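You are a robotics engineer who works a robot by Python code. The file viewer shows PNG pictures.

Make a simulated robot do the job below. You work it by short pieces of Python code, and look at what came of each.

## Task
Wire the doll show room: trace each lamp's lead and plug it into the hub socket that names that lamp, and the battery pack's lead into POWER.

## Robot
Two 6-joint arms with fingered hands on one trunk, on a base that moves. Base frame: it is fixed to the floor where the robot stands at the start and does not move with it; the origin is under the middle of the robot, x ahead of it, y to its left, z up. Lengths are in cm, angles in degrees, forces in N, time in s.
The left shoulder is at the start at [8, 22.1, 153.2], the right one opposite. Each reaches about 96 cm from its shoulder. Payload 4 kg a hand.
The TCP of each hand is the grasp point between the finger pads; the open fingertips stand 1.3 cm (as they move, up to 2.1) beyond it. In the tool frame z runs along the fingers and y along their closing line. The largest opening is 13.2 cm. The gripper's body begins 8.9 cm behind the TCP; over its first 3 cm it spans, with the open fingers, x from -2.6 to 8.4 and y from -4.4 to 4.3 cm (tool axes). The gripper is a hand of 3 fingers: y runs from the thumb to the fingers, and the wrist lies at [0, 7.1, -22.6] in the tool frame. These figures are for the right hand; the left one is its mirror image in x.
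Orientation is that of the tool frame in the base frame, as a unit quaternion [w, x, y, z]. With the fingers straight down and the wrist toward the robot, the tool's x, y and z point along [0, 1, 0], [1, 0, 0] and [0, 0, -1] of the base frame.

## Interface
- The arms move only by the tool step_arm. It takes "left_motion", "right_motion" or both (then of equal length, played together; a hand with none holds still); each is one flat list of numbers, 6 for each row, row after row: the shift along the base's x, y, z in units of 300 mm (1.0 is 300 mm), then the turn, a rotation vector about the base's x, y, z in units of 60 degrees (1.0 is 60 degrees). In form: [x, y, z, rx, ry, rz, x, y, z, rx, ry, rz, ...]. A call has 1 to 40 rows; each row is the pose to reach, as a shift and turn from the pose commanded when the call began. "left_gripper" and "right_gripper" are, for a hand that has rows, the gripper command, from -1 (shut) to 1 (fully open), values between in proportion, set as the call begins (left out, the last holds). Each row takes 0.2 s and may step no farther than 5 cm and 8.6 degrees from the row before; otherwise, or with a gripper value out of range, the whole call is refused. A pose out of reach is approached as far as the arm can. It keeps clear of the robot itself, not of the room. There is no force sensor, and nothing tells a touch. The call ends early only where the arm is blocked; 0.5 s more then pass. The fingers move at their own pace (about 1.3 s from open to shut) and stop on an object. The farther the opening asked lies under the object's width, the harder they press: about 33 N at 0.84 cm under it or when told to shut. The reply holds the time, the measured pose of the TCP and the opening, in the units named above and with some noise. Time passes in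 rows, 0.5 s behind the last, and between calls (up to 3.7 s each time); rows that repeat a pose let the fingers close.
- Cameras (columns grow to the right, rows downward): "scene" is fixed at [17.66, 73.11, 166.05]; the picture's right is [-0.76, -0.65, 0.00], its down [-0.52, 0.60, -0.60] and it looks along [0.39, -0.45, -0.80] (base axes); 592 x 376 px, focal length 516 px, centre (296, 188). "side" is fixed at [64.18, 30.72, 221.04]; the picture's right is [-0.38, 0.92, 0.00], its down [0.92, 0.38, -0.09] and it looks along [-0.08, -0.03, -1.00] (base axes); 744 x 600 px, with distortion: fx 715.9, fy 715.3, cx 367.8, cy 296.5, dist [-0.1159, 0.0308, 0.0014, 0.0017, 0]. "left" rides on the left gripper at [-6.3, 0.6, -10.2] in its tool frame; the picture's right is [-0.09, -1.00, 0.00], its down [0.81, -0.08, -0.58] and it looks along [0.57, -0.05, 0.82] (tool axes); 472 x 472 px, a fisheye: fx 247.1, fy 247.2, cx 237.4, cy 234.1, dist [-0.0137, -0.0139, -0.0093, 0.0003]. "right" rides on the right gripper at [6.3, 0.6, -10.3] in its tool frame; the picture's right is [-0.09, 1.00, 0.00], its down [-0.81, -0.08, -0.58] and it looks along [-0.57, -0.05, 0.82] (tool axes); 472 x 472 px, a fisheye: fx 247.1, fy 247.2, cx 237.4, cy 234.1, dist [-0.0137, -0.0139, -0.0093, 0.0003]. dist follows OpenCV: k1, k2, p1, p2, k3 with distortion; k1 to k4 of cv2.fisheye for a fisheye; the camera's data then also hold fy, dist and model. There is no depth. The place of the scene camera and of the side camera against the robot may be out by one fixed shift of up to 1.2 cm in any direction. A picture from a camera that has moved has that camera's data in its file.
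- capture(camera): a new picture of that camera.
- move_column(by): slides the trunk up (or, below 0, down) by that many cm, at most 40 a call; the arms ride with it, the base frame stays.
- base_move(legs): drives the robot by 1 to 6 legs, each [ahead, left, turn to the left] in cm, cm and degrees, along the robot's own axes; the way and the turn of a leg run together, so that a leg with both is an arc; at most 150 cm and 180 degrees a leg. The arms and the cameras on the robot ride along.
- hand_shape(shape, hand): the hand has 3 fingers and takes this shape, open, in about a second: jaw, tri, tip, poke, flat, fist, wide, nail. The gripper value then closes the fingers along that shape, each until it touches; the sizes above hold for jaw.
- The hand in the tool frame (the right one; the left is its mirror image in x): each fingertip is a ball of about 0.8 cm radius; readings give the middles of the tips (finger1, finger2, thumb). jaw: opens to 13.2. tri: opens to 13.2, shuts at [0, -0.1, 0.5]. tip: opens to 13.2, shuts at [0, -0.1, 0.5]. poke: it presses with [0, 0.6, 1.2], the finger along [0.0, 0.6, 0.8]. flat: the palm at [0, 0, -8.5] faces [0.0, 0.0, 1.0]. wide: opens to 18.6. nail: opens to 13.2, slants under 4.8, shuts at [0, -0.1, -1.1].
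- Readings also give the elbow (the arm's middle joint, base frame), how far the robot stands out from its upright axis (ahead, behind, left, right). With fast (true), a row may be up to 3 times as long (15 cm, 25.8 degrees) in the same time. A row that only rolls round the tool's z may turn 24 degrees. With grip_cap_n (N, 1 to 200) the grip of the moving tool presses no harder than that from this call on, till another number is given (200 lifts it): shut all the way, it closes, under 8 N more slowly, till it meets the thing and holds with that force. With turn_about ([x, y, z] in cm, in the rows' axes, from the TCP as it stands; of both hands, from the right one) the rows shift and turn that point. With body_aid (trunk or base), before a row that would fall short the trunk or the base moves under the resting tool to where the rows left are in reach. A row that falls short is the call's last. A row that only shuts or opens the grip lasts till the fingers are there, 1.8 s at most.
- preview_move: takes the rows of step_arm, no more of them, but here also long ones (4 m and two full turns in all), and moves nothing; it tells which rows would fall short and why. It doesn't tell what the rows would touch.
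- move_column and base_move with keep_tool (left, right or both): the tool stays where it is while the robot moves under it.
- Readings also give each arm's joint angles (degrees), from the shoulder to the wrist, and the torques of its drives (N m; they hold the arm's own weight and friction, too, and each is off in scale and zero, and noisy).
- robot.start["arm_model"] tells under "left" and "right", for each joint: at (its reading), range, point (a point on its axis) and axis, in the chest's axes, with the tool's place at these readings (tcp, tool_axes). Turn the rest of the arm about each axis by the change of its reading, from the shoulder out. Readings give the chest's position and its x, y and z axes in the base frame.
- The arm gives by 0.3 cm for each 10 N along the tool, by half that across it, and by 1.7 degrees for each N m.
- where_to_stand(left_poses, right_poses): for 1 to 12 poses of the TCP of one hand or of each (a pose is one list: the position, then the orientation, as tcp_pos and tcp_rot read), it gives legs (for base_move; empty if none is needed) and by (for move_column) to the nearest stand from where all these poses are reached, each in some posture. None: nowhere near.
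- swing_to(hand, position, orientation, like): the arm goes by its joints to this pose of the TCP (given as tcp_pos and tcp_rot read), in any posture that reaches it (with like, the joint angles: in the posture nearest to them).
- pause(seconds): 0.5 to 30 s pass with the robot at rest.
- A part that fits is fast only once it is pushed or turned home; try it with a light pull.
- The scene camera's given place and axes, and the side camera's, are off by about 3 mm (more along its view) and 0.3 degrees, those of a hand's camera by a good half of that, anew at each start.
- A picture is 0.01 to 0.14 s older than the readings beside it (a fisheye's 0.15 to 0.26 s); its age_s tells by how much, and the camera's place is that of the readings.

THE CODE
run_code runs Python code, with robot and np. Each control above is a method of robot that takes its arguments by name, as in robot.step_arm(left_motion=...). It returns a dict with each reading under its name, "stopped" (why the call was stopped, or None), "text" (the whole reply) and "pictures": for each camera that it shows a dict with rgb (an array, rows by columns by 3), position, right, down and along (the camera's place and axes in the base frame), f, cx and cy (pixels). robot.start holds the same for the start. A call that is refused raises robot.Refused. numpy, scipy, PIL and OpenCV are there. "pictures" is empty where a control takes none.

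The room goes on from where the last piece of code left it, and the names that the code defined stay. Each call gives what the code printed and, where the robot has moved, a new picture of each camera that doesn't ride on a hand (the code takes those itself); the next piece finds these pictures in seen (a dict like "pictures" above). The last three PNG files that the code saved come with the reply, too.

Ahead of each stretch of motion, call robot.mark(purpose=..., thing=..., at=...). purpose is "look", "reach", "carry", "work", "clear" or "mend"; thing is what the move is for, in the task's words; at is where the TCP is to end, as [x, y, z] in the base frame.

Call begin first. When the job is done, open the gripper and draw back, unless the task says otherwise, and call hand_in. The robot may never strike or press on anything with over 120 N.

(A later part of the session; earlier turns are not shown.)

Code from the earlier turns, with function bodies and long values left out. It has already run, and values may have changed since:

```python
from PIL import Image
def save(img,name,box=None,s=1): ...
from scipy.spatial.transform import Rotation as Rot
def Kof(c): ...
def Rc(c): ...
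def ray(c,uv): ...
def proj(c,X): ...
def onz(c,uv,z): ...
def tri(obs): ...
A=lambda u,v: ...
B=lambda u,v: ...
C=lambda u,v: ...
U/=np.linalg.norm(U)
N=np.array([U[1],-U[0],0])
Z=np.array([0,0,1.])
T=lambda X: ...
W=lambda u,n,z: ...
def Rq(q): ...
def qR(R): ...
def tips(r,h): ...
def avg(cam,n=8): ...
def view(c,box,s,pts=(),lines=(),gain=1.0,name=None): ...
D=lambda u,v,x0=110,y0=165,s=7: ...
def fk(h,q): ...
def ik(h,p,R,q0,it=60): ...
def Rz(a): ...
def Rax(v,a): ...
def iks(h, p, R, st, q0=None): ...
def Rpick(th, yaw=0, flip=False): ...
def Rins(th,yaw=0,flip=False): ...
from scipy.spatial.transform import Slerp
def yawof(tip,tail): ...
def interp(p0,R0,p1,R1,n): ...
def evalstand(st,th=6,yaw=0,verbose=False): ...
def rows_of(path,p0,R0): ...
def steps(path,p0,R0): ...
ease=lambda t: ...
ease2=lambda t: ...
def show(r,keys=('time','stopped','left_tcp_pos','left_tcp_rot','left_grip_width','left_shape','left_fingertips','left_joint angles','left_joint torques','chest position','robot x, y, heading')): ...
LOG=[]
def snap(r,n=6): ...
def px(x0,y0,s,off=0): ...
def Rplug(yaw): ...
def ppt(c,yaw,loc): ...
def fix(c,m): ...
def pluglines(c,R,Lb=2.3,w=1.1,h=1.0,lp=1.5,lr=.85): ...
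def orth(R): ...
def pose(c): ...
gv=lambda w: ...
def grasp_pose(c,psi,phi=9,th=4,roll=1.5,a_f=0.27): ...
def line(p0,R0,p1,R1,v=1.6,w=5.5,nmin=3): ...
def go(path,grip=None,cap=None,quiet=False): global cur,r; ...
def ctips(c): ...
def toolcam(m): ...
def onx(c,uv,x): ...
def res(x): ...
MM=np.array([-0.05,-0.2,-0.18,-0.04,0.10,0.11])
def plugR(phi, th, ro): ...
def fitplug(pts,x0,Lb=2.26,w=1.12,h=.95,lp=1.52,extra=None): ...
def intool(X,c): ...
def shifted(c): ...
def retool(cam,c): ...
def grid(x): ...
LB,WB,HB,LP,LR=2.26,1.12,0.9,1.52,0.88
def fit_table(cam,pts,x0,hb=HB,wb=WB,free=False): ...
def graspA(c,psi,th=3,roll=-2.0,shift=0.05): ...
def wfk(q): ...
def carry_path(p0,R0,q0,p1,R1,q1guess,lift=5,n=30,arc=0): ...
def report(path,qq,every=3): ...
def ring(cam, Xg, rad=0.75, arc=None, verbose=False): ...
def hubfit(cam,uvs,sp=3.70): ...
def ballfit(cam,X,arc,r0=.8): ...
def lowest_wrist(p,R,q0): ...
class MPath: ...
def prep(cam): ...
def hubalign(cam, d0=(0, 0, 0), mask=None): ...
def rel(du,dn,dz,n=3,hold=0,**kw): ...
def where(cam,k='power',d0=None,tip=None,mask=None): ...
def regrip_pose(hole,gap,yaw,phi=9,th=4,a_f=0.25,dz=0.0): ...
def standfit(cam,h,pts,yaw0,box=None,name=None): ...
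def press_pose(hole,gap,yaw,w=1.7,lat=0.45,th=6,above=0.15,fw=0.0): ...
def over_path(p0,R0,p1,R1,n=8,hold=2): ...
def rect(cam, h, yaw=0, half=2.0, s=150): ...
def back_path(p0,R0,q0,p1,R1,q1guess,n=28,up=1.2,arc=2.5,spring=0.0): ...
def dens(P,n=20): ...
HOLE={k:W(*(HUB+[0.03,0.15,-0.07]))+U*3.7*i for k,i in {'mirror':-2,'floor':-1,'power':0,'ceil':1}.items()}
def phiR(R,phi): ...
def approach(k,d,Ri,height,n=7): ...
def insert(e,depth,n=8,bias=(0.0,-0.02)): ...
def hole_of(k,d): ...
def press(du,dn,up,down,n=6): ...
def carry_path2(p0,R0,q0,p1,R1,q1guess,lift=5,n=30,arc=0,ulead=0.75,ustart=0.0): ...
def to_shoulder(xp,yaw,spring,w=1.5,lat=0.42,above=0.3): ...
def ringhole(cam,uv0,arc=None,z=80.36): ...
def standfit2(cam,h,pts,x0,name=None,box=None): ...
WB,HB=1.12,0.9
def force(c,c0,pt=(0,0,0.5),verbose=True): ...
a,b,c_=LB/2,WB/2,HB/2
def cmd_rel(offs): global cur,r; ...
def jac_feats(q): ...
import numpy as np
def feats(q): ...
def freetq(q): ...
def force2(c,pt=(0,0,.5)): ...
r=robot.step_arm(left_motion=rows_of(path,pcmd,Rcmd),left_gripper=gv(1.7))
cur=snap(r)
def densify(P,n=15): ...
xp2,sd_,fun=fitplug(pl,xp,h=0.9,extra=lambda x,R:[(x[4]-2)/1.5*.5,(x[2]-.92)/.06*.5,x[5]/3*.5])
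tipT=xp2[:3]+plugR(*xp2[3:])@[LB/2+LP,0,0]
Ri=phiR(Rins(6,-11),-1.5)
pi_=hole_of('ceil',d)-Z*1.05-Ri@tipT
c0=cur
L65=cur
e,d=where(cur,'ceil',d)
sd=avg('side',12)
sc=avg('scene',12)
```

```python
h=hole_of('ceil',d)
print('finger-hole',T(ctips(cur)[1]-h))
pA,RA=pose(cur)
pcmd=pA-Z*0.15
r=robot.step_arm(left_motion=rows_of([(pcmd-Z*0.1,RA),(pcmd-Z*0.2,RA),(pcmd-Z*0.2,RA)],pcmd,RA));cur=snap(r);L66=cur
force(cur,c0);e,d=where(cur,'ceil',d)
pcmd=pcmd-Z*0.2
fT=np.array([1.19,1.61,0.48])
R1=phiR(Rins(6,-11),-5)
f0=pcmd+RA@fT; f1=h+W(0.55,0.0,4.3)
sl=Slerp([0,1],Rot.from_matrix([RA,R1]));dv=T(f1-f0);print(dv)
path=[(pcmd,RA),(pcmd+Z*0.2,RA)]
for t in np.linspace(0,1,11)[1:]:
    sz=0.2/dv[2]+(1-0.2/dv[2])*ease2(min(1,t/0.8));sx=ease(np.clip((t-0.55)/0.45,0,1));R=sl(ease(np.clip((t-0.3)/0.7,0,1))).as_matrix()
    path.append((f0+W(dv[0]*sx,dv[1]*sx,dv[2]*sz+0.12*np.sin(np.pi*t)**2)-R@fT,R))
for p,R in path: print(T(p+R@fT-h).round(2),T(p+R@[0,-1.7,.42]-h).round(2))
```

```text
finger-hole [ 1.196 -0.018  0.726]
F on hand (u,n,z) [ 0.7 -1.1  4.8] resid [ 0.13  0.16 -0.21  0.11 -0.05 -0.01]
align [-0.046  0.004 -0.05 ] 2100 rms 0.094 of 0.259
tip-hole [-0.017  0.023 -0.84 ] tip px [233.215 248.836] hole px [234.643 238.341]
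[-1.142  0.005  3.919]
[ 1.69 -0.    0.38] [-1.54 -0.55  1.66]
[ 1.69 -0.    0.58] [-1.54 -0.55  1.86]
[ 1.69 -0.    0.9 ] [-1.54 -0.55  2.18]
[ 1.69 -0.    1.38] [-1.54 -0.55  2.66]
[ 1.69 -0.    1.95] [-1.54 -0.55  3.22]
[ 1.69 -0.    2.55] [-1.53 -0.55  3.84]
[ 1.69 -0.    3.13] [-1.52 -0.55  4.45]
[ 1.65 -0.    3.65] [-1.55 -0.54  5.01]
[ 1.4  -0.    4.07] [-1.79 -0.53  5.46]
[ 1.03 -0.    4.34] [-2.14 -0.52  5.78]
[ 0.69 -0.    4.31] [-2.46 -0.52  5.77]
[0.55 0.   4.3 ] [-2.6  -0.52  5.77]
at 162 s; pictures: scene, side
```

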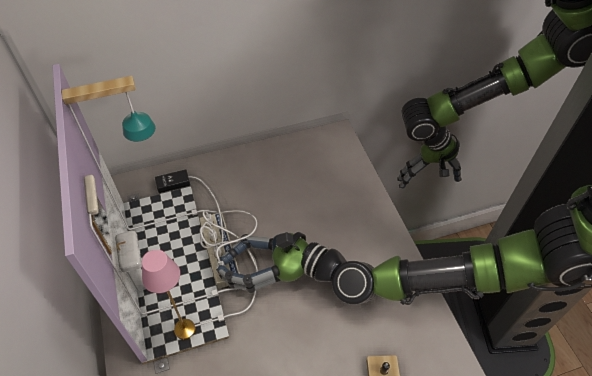

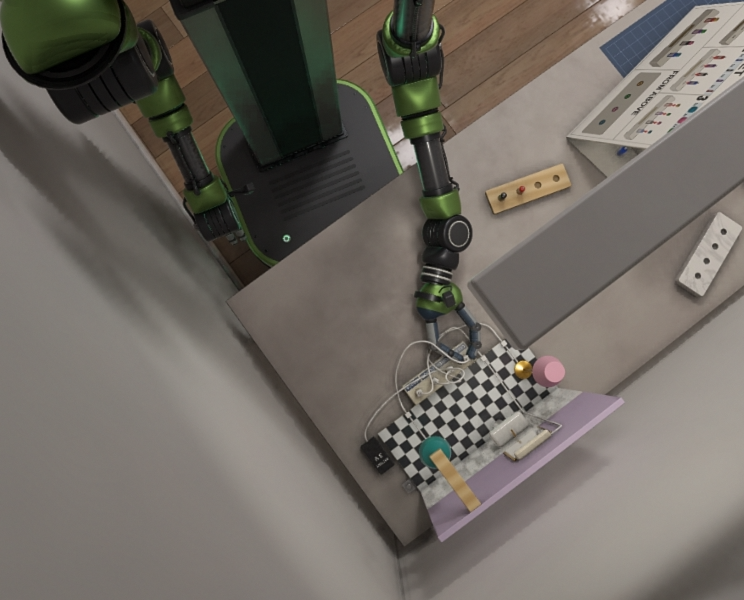

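```python
Ks=px(385,305,8);Kh=px(200,90,4);Kc_=px(185,190,8)
sd2=dict(sd);sd2['position']=np.array(sd['position'])+(h-onz(sd,px(385,305,7)(556,373),T(h)[2]))
ch=fix(L65,MM)
hand=[(170,345),(185,270),(215,212),(280,190),(350,215),(420,290),(490,400),(560,510),(630,620),(700,720),(800,830),(900,890),(960,897),(985,865)]
sidep=densify([(655,415),(665,440),(645,458),(615,463),(560,442),(500,400),(440,350),(380,308),(310,288),(240,305),(170,365),(120,450),(92,560),(95,680)],20)
LD=[]
for uv in hand:
    best=[]
    for w_ in sidep:
        X,e=tri([(ch,Kh(*uv)),(sd2,Ks(*w_))])
        if 77.8<X[2]<92: best.append((e[0],T(X-h)))
    best.sort(key=lambda z:z[0]);print(uv,best[0][0],best[0][1].round(2));LD.append(best[0][1])
LD=densify(LD,10)
def thumbpts(p,R,ty=-1.7):
    return densify([T(p+R@np.array(l)-h) for l in [(0,ty,.42),(0,ty-1.35,-1.7),(0,ty-2.7,-4.5),(0,-3.4,-9)]],10)
for yaw,phi,th_ in [(-11,-5,6),(-11,0,6),(-11,0,0),(-11,5,0),(-25,0,0),(-25,-5,6),(-35,0,0)]:
    R=phiR(Rins(th_,yaw),phi);p=h+W(0.45,0,4.3)-R@fT;tp_=thumbpts(p,R)
    dd=np.linalg.norm(LD[:,None]-tp_[None],axis=2);i,j=np.unravel_index(dd.argmin(),dd.shape)
    print(yaw,phi,th_,'min',dd.min().round(2),LD[i].round(1),tp_[j].round(1),'tip',tp_[0].round(1),'knuckle',tp_[20].round(1),'upper',T(p+R@[-1.19,1.6,.5]-h).round(1))
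```

```text
(170, 345) 0.02 [-0.01  0.36  3.77]
(185, 270) 0.07 [-0.03  0.1   4.86]
(215, 212) 0.0 [-0.23  0.2   5.56]
(280, 190) 0.0 [-0.94  0.25  5.88]
(350, 215) 0.01 [-1.62 -0.18  5.81]
(420, 290) 0.0 [-2.2  -1.13  5.38]
(490, 400) 0.01 [-2.61 -2.39  4.8 ]
(560, 510) 0.01 [-2.92 -3.67  4.39]
(630, 620) 0.0 [-3.21 -4.88  4.06]
(700, 720) 0.0 [-3.55 -5.94  3.82]
(800, 830) 0.01 [-4.34 -7.14  3.51]
(900, 890) 0.0 [-5.68 -7.99  3.2 ]
(960, 897) 0.02 [-8.28 -8.08  2.14]
(985, 865) 0.0 [-7.88 -8.11  2.94]
-11 -5 6 min 0.8 [-2.  -0.8  5.5] [-2.7 -0.5  5.8] tip [-2.7 -0.5  5.8] knuckle [-4.4 -5.8  6.5] upper [0.6 0.3 6.7]
-11 0 6 min 0.79 [-2.2 -1.1  5.4] [-2.9 -0.8  5.5] tip [-2.8 -0.6  5.5] knuckle [-4.5 -5.9  6. ] upper [0.4 0.3 6.7]
-11 0 0 min 0.72 [-2.2 -1.1  5.4] [-2.9 -0.9  5.5] tip [-2.8 -0.7  5.5] knuckle [-4.5 -6.   5.5] upper [0.4 0.  6.7]
-11 5 0 min 0.8 [-2.2 -1.3  5.3] [-3.  -0.9  5.2] tip [-2.9 -0.7  5.2] knuckle [-4.6 -6.1  5. ] upper [ 0.2 -0.   6.7]
-25 0 0 min 0.34 [-2.3 -1.4  5.3] [-2.5 -1.5  5.5] tip [-2.5 -1.5  5.5] knuckle [-2.9 -7.1  5.5] upper [0.4 0.  6.7]
-25 -5 6 min 0.5 [-2.2 -1.1  5.4] [-2.5 -1.3  5.8] tip [-2.5 -1.3  5.8] knuckle [-2.9 -6.8  6.5] upper [0.5 0.3 6.7]
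-35 0 0 min 0.48 [-2.4 -1.8  5.1] [-2.2 -1.9  5.5] tip [-2.2 -1.9  5.5] knuckle [-1.6 -7.5  5.5] upper [0.4 0.  6.7]
at 162 s; pictures: none, as the robot has not moved
```

```python
robot.mark(purpose='work',thing="ceiling lamp's plug into the CEILING socket",at=list(map(float,path[-1][0])))
r=robot.step_arm(left_motion=rows_of(path+[path[-1]],pcmd,RA),left_gripper=gv(1.5));cur=snap(r,10);L67=cur
print(r['time'],r['stopped'],r['left_grip_width'],r['left_fingertips']);force2(cur)
h=ringhole(cur,proj(fix(cur,MM),h),arc=(150,390));print(T(h),T(ctips(cur)[1]-h))
view(cur,(180,200,250,295),10,gain=1.5,name='a.png')
view(cur,(100,60,472,400),3,gain=1.1,name='b.png')
```

```text
165.1 None 1.48 [[-1.23, 1.58, 0.57], [1.2, 1.66, 0.56], [0.08, -1.66, 0.34]]
F on hand (u,n,z) [1.4 0.5 0.3] resid [ 0.57 -0.15  0.33 -0.01 -0.07  0.08]
31 [-23.775  70.273  80.36 ] 0.7334016613242272 0.03465837996437855
[-23.775  70.273  80.36 ] [ 0.647 -0.119  4.447]
at 165 s; pictures: scene, side, a.png, b.png
```

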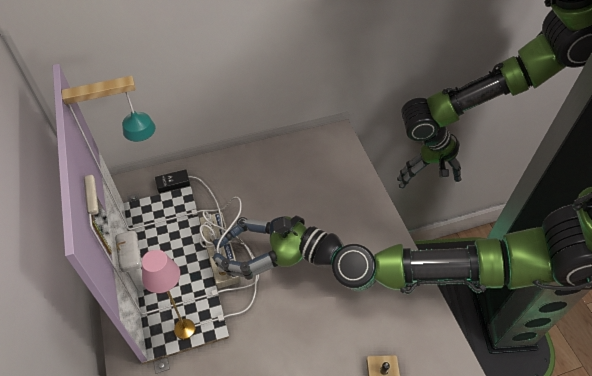

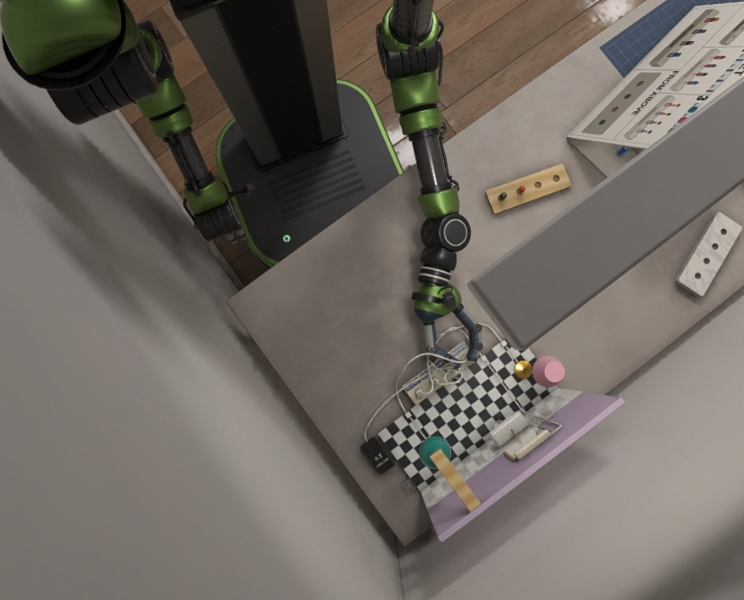

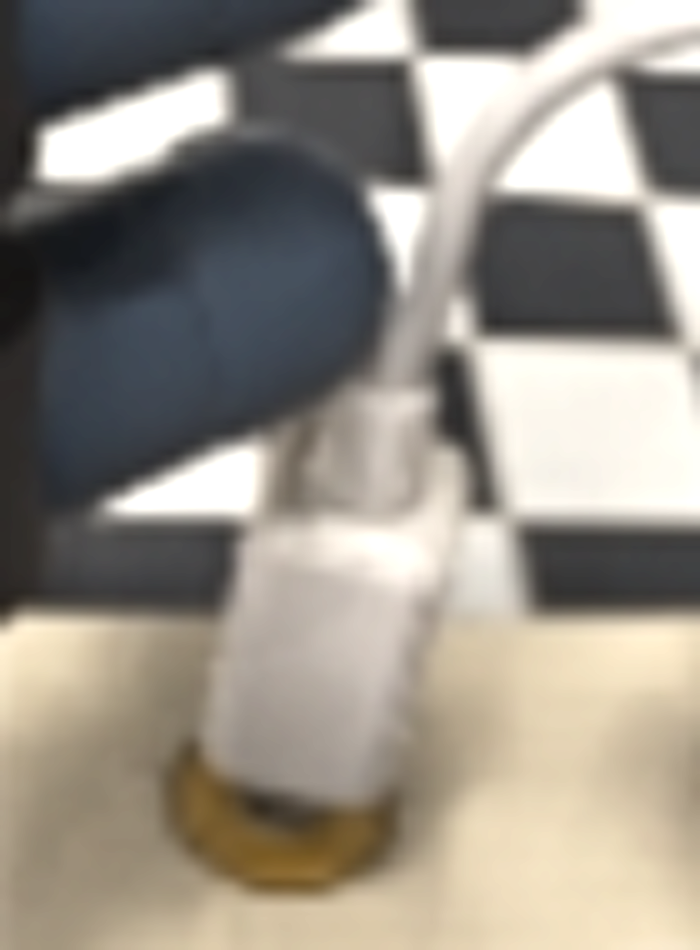

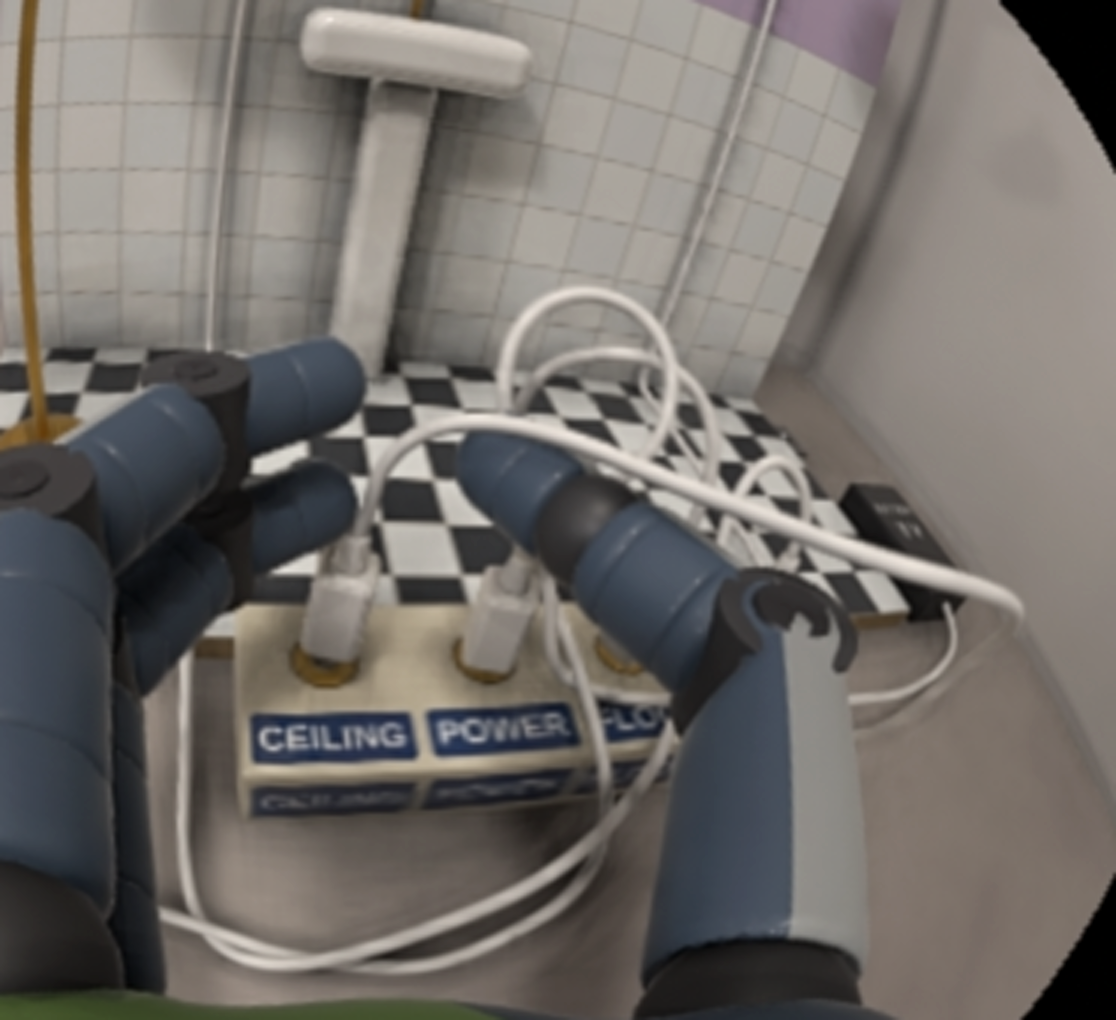

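```python
K=px(180,200,10)
h=ringhole(cur,K(282,797),arc=(165,375));print(T(h))
pts=[((a,b,c_),K(200,780)),((a,-b,c_),K(375,818)),((-a,b,c_),K(243,548)),((-a,-b,c_),K(442,588)),((-a,-b,-c_),K(475,450)),((-a-LR,0,0),K(392,392))]
xs,ps_,Rs=standfit2(cur,h,pts,[0.55,-15,0,0,0,0],name='a.png',box=(180,200,250,295))
top=ps_-Rs[:,0]*LB/2
print('lower finger - top',T(ctips(cur)[1]-top),'finger-hole',T(ctips(cur)[1]-h))
e,d=where(cur,'ceil',d);print(T(hole_of('ceil',d)))
```

```text
28 [-23.774  70.273  80.36 ] 0.7324274880547097 0.029891224500307827
[-23.774  70.273  80.36 ]
gap,yaw,tiltU,tiltN,du,dn [  0.742 -13.578  -2.725   2.703   0.007  -0.054] [ 0.2 -0.7  0.2 -0.8  0.8 -0.8  0.5 -0.6 -1.2  1.8 -0.5  0.5 -0.1  0.   0.1 -0.7]
tips in plug axes [[-4.926  1.145 -0.299]
 [-2.538  0.859  0.056]
 [-4.141 -2.261 -0.072]] top [-0.135 -0.197  2.995]
lower finger - top [0.781 0.079 1.452] finger-hole [ 0.646 -0.118  4.447]
align [-0.103  0.107 -0.046] 15709 rms 0.099 of 0.188
tip-hole [-1.192 -0.039  3.009] tip px [233.215 248.836] hole px [207.782 280.17 ]
[-23.748  70.131  80.424]
at 165 s; pictures: a.png
```

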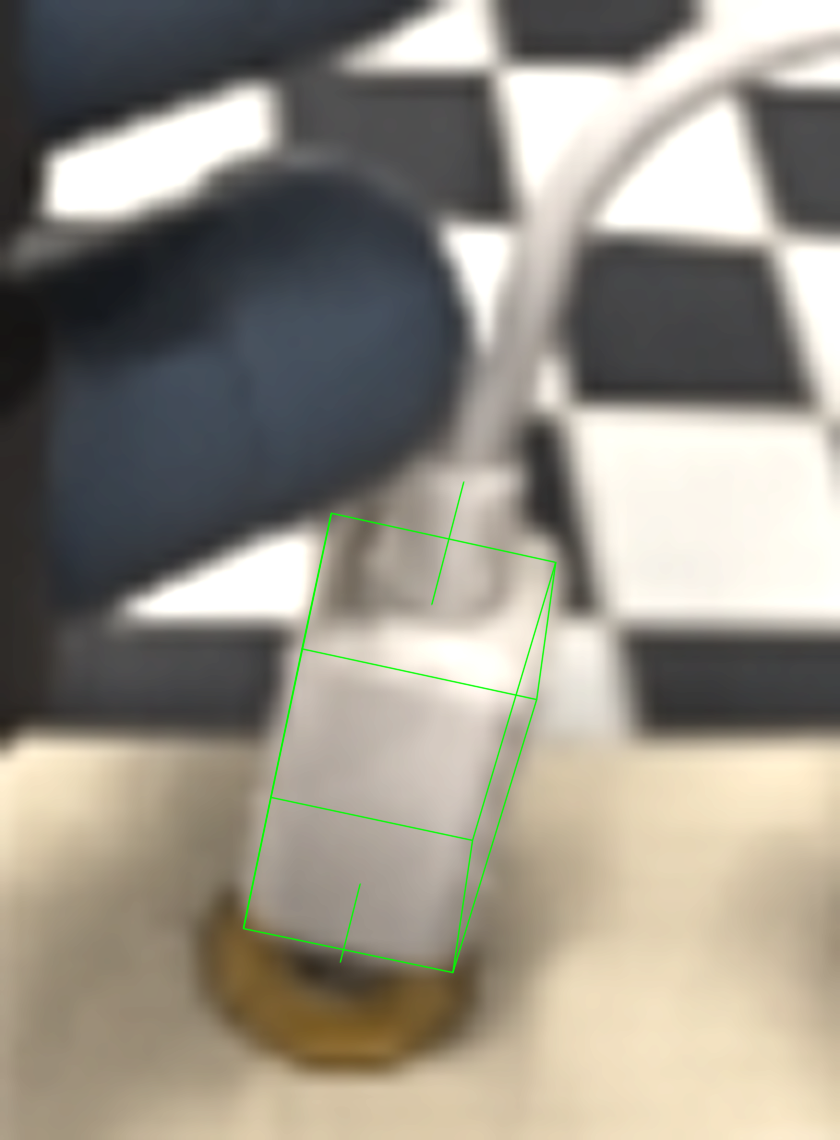

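```python
c0=cur
cmd_rel([(-0.15,0.01,-0.05),(-0.36,0.02,-0.2),(-0.45,0.03,-0.42),(-0.46,0.03,-0.7),(-0.42,0.05,-0.95),(-0.34,0.09,-1.2),(-0.29,0.12,-1.45),(-0.28,0.12,-1.6),(-0.28,0.12,-1.6)])
L68=cur
force(cur,c0)
h=ringhole(cur,proj(fix(cur,MM),h),arc=(165,375));print('finger-hole',T(ctips(cur)[1]-h))
view(cur,(180,200,250,295),10,gain=1.5,name='a.png')
```

```text
t 171.4 stopped None tcp [-24.922  69.55   84.888] read [-24.725  69.646  84.84 ] [[-1.25, 1.48, 0.51], [1.19, 1.65, 0.47], [0.04, -1.56, 0.38]] tq [-1.28, 2.07, 0.17, 2.68, 0.24, 0.13, 0.76]
F on hand (u,n,z) [ 1.7 -0.7  8.6] resid [ 0.42 -0.01  0.05  0.22 -0.11  0.05]
28 [-23.74   70.165  80.36 ] 0.7187247251135106 0.01950856675690365
finger-hole [0.268 0.006 3.16 ]
at 172 s; pictures: scene, side, a.png
```

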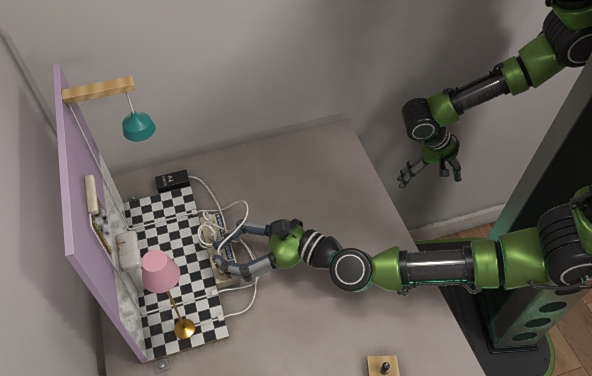

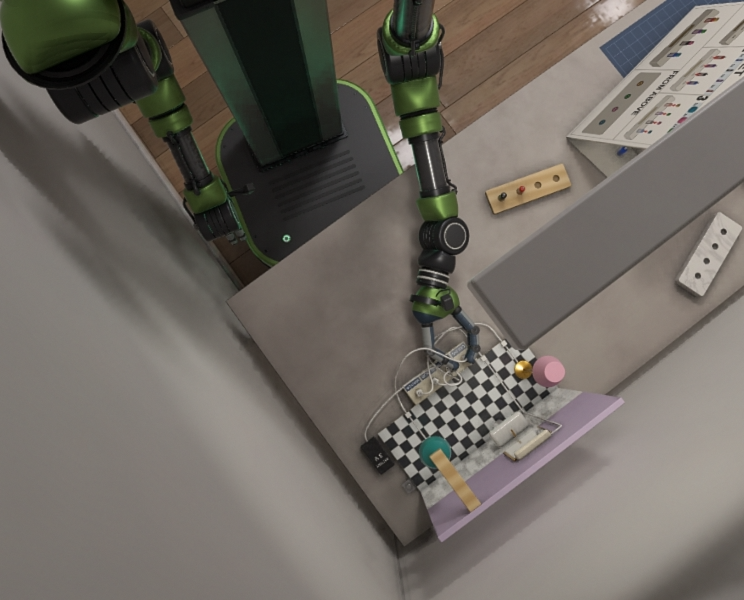

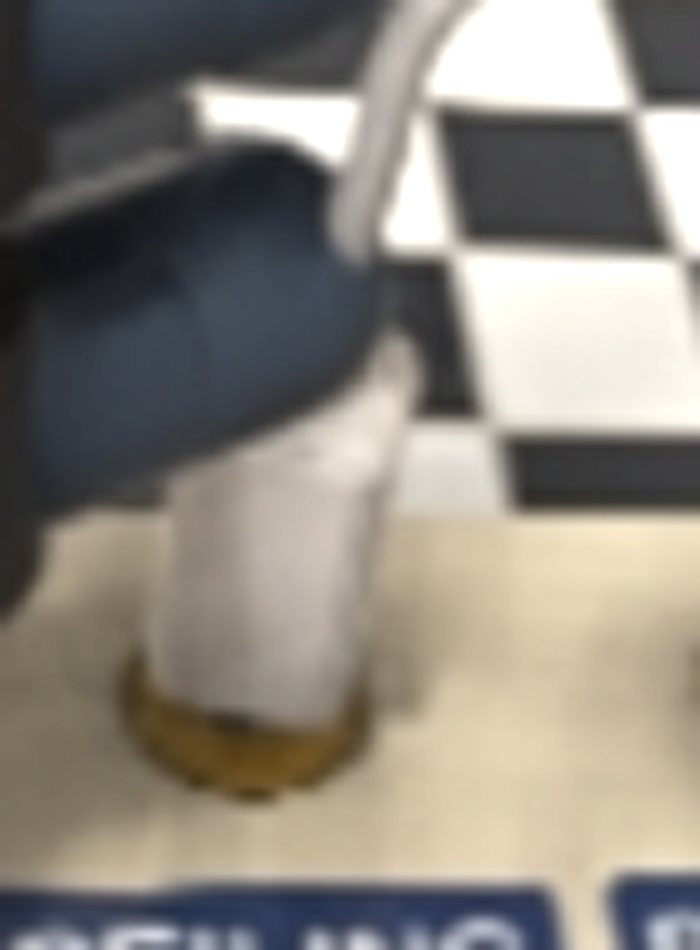

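```python
cmd_rel([(0.01,0,-0.18),(0.02,0,-0.42),(0.04,0,-0.66),(0.05,0,-0.86),(0.05,0,-0.86)])
L69=cur
force(cur,c0)
h=ringhole(cur,proj(fix(cur,MM),h),arc=(180,360));print('finger-hole',T(ctips(cur)[1]-h))
ims=[view(c,(180,205,250,295),6,gain=1.4) for c in (LOG[60],cur)]
Image.fromarray(np.hstack(ims)).save('a.png')
view(cur,(100,60,472,400),3,gain=1.1,name='b.png')
```

```text
t 174.0 stopped None tcp [-24.855  69.512  84.416] read [-24.662  69.596  84.48 ] [[-1.25, 1.48, 0.51], [1.19, 1.65, 0.47], [0.03, -1.62, 0.44]] tq [-2.32, -2.94, -0.01, -1.63, -0.04, 0.94, 1.79]
F on hand (u,n,z) [ 4.  -1.2 18.1] resid [ 0.41 -0.5   0.79  0.23 -0.09  0.18]
24 [-23.722  70.054  80.36 ] 0.703517448032528 0.01423245039030421
finger-hole [0.321 0.091 2.699]
at 174 s; pictures: scene, side, a.png, b.png
```

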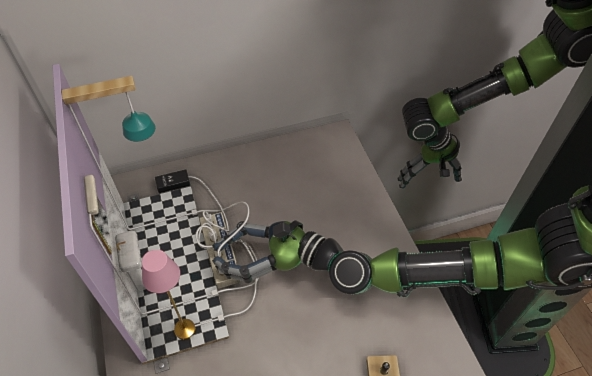

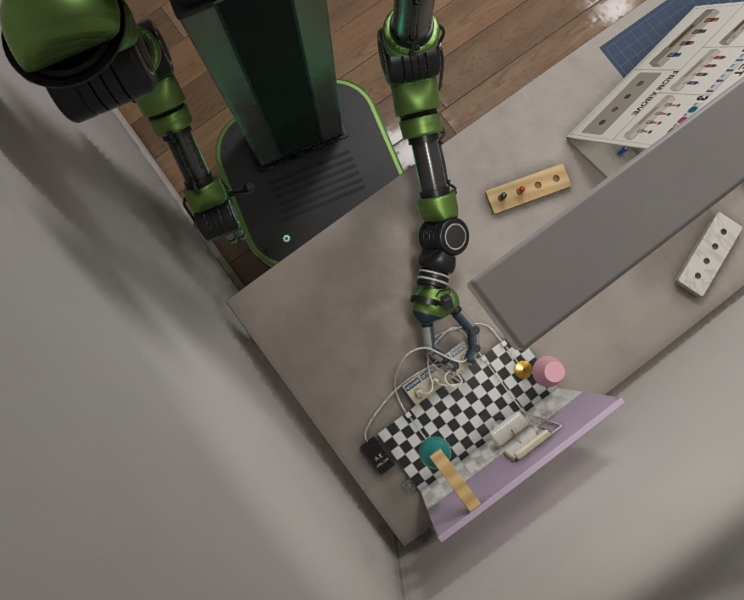

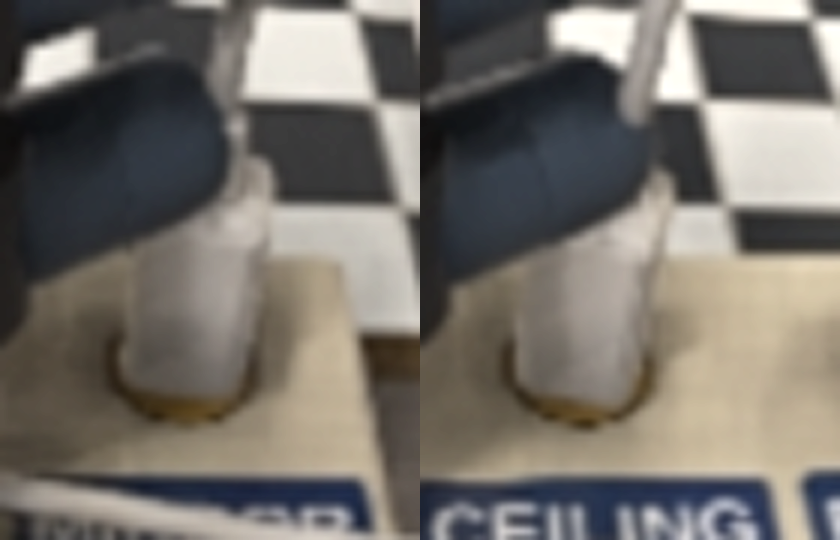

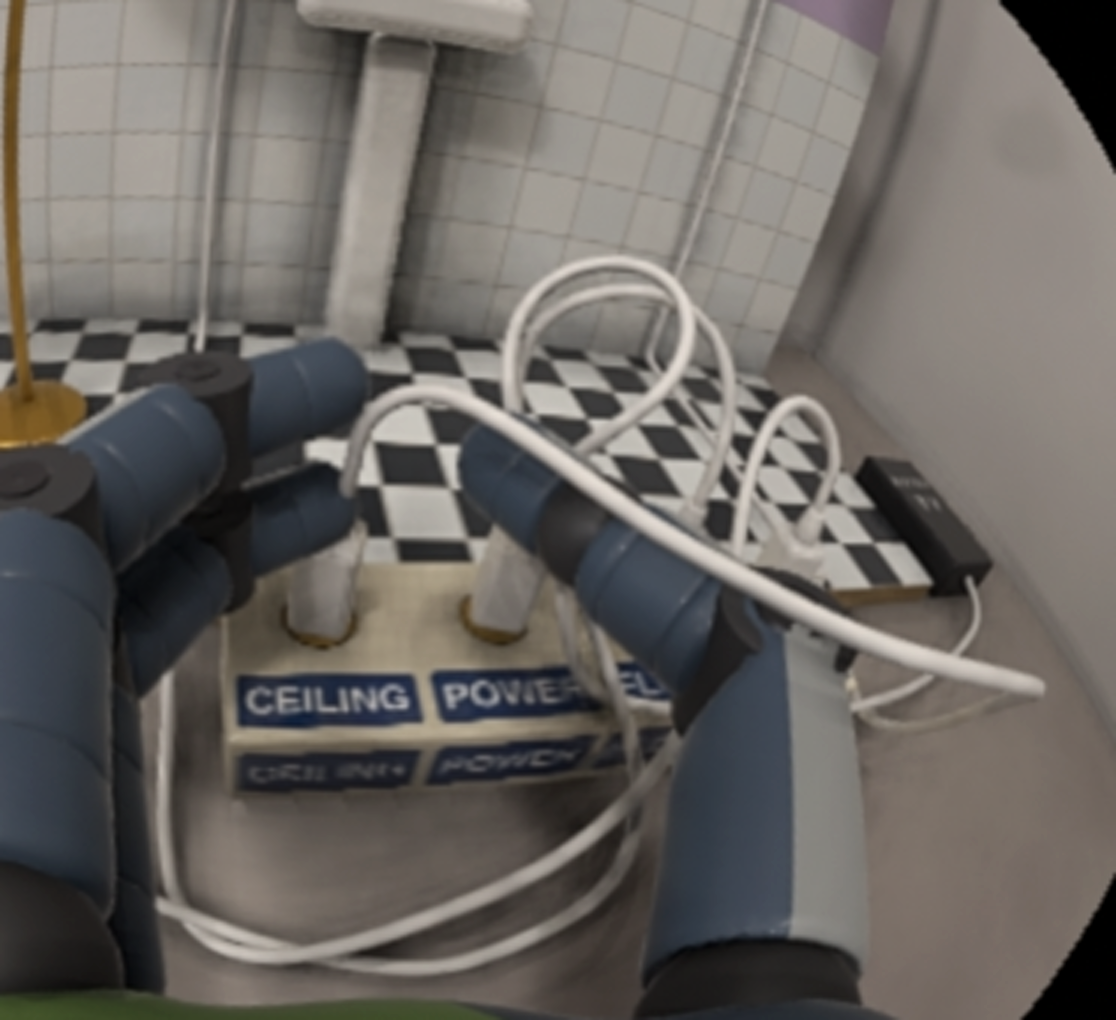

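```python
p0,R0_=pose(cur)
back=-R0_[:,2].copy();back[2]=0;back/=np.linalg.norm(back)
pend=p0+back*16+Z*8-U*5
robot.mark(purpose='clear',thing="ceiling lamp's plug and the hub",at=list(map(float,pend)))
offs=[Z*0.5,Z*1.0,Z*1.3+back*0.3,Z*1.45+back*1.0,Z*1.5+back*2.1,Z*1.55+back*3.5,Z*1.6+back*5.1,Z*1.7+back*6.8,Z*1.9+back*8.4,Z*2.2+back*9.8,Z*2.5+back*10.8]
go([(p0+o,R0_) for o in offs]);L70=cur
force2(cur)
view(cur,(0,0,472,472),2,gain=1.1,name='a.png')
```

```text
t 176.8 stopped None tcp [-22.558  58.9    86.212] err [ 0.226 -0.012 -0.704] rot err [-0.883  0.132  0.036] read [-22.547  58.916  86.23 ]
 w 1.53 [[-1.25, 1.48, 0.51], [1.21, 1.55, 0.52], [0.03, -1.62, 0.44]] q [-15.9, -23.5, 0.0, 96.8, 124.4, -25.7, -29.9] tq [-0.85, 0.2, 0.12, 6.58, 0.29, -0.63, -0.15] chest z 137.34
F on hand (u,n,z) [1.4 1.4 0.4] resid [ 0.72  0.08 -0.14  0.15 -0.14  0.01]
at 177 s; pictures: scene, side, a.png
```

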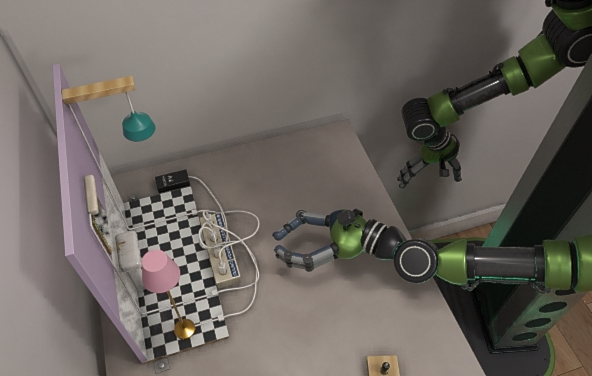

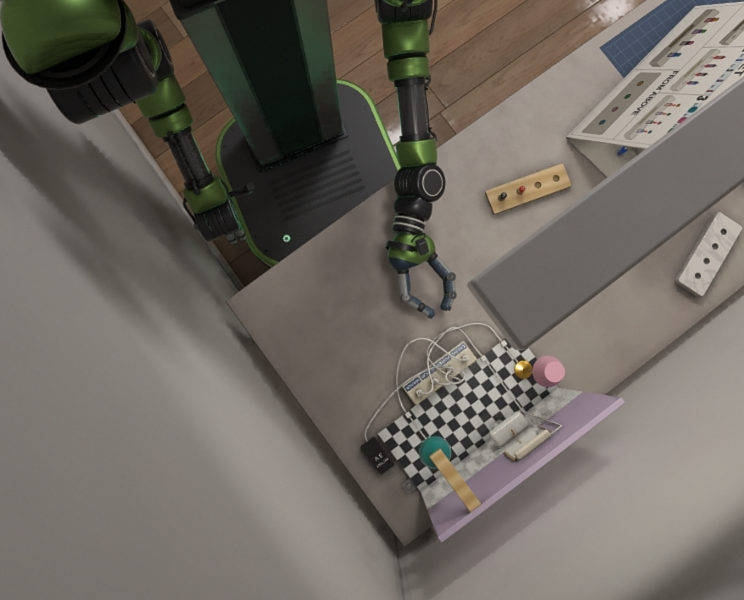

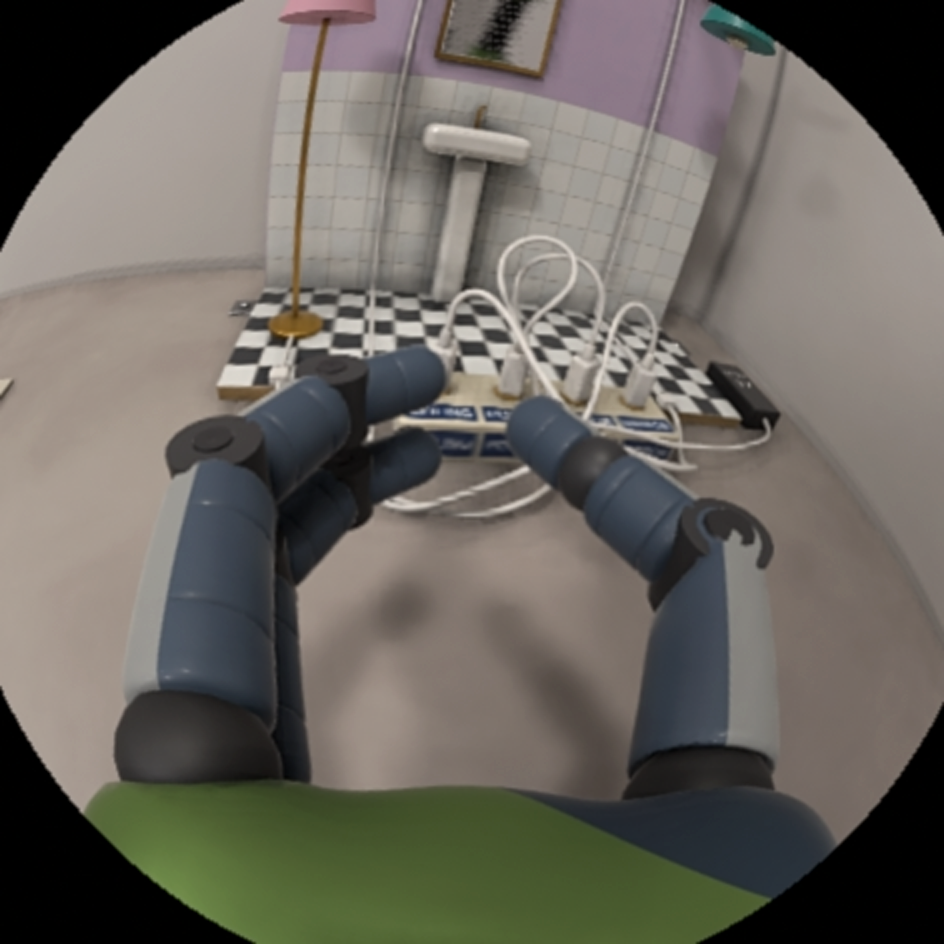

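```python
c2=avg('left',24);c2['r']=cur['r'];cf=fix(c2,MM)
e,d2=where(c2,'ceil',(0,0,0))
lines=[]
for k,yw in (('ceil',-13),('power',-10),('floor',-7),('mirror',-5)):
    hh=hole_of(k,d2);Rp=Rz(yw)@np.array([-Z,U,-N]).T
    lines+=pluglines(hh+Z*(LB/2-0.05),Rp,LB,WB,HB,lp=0)
im1=view(cf,(205,155,340,220),9,gain=1.15);im2=view(cf,(205,155,340,220),9,gain=1.15,lines=lines)
Image.fromarray(np.vstack([im1,im2])).save('a.png')
sd=avg('side',16);sc=avg('scene',16)
view(sd,(350,305,630,545),4,gain=1.2,name='b.png')
view(sc,(50,60,290,370),3.5,gain=1.2,name='c.png')
```

```text
Traceback (most recent call last):
  File "code42", line 7, in where
    d=hubalign(cam,(0,0,0) if d0 is None else d0,mask);p,R=pose(cam);h=W(*(HUB+d))+U*3.70*idx[k]
  File "code41", line 25, in hubalign
    s=least_squares(f,[*(d+1),1],loss='soft_l1',f_scale=.1,diff_step=3e-3);d=s.x[:3]-1
  File "code41", line 24, in f
    uv=proj(c,X+W(*(x[:3]-1)));return map_coordinates(g,[uv[:,1],uv[:,0]],order=1)*x[3]-ref
  File "code2", line 31, in proj
    return o if len(o)>1 else o[0]
                              ~^^^
IndexError: index 0 is out of bounds for axis 0 with size 0
at 177 s; pictures: none, as the robot has not moved
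```

```python
lines=[]
for k,yw in (('ceil',-13),('power',-10),('floor',-7),('mirror',-5)):
    hh=HOLE[k];Rp=Rz(yw)@np.array([-Z,U,-N]).T
    lines+=pluglines(hh+Z*(LB/2),Rp,LB,WB,HB,lp=0)
im1=view(cf,(205,155,340,220),9,gain=1.15);im2=view(cf,(205,155,340,220),9,gain=1.15,lines=lines)
Image.fromarray(np.vstack([im1,im2])).save('a.png')
sd=avg('side',16);sc=avg('scene',16)
view(sd,(350,305,630,545),4,gain=1.2,name='b.png')
view(sc,(50,60,290,370),3,gain=1.2,name='c.png')
```

```text
at 177 s; pictures: a.png, b.png, c.png
```

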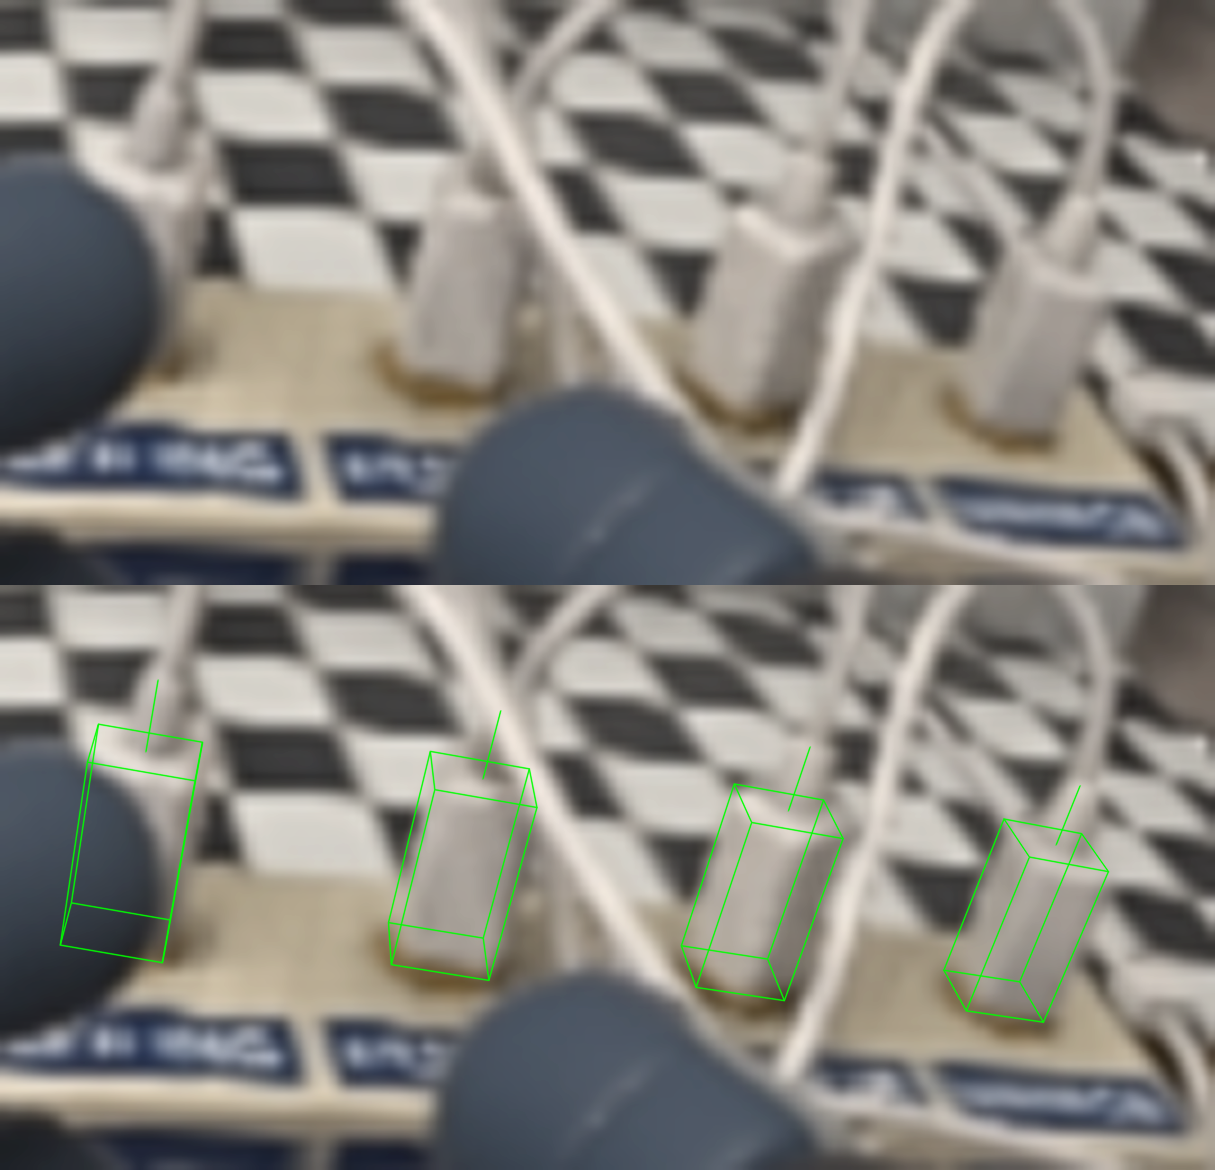

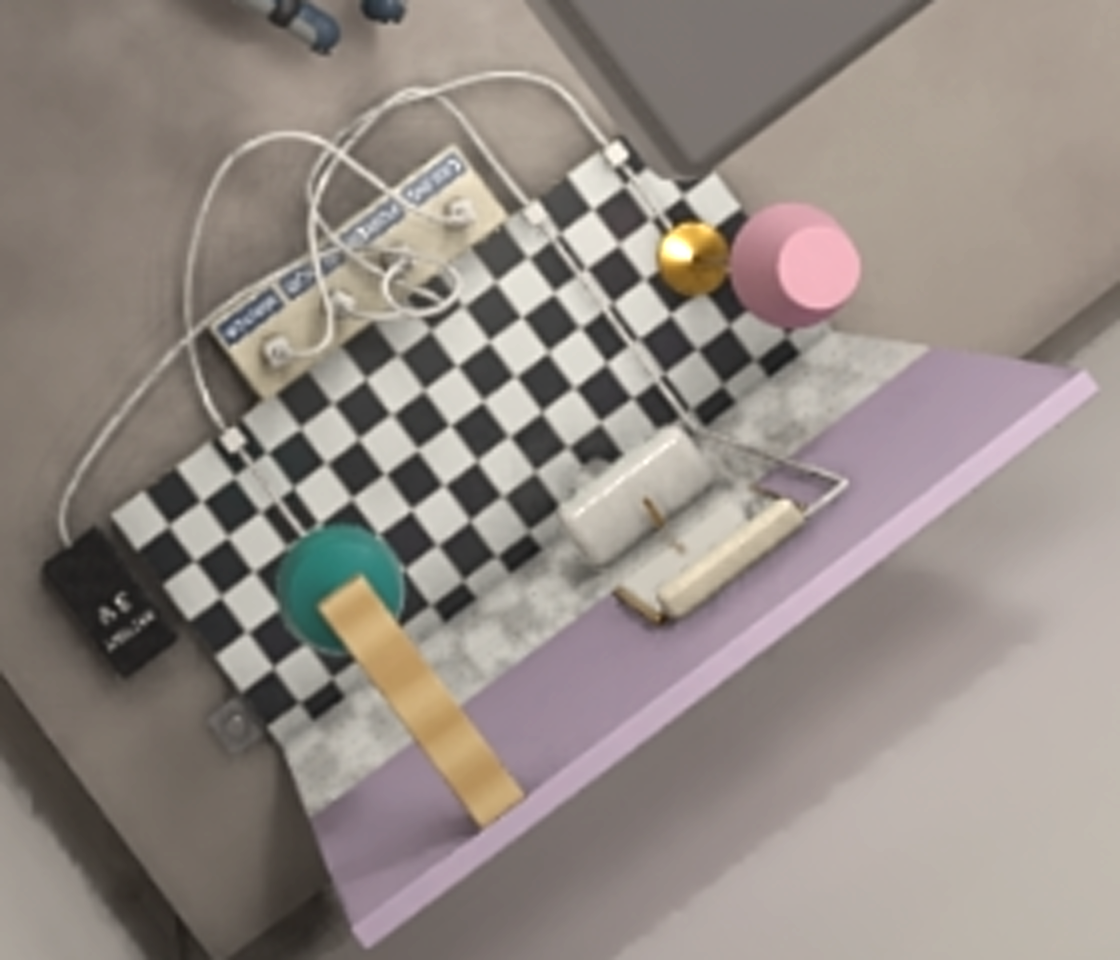

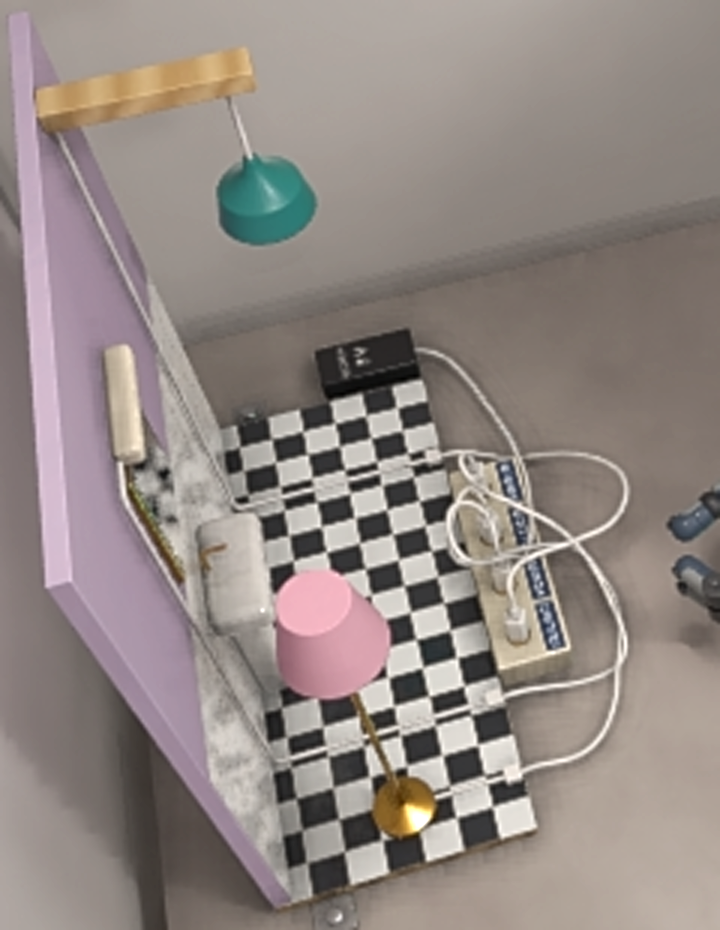

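```python
p0,R0_=pose(cur)
pend=W(-27.5,54.5,94)
path=line(p0,R0_,pend,R0_,v=1.5)
pv=robot.preview_move(left_motion=rows_of(path,p0,R0_));print(pv['text'][:200])
assert 'every row is in reach' in pv['text']
robot.mark(purpose='clear',thing="the hub and its leads",at=list(map(float,pend)))
go(path,grip=1.0);L71=cur
c2=avg('left',20)
view(c2,(120,20,420,300),3.5,gain=1.1,name='a.png')
sd=avg('side',12);sc=avg('scene',12)
s0=robot.start['pictures']
Image.fromarray(np.hstack([view(s0['scene'],(50,60,420,376),2),view(sc,(50,60,420,376),2)])).save('b.png')
Image.fromarray(np.hstack([view(s0['side'],(270,60,744,560),1.5),view(sd,(270,60,744,560),1.5)])).save('c.png')
```

```text
every row is in reach
left fingertips at the last pose, as now bent (base frame): [[51.0, 34.1, 95.0], [51.0, 33.7, 92.6], [53.3, 31.7, 94.1]]
t 179.3 stopped None tcp [-27.565  54.531  93.975] err [-0.065  0.031 -0.025] rot err [-0.049  0.094  0.009] read [-27.446  54.383  93.98 ]
 w 13.15 [[-1.25, 7.36, 0.52], [1.18, 7.45, 0.57], [-0.02, -7.46, 0.44]] q [-34.8, -27.4, 0.0, 112.8, 145.0, -3.8, -47.2] tq [-1.03, 0.31, 0.15, 7.02, -0.11, -0.85, -0.16] chest z 137.34
at 179 s; pictures: scene, side, a.png, b.png, c.png
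```

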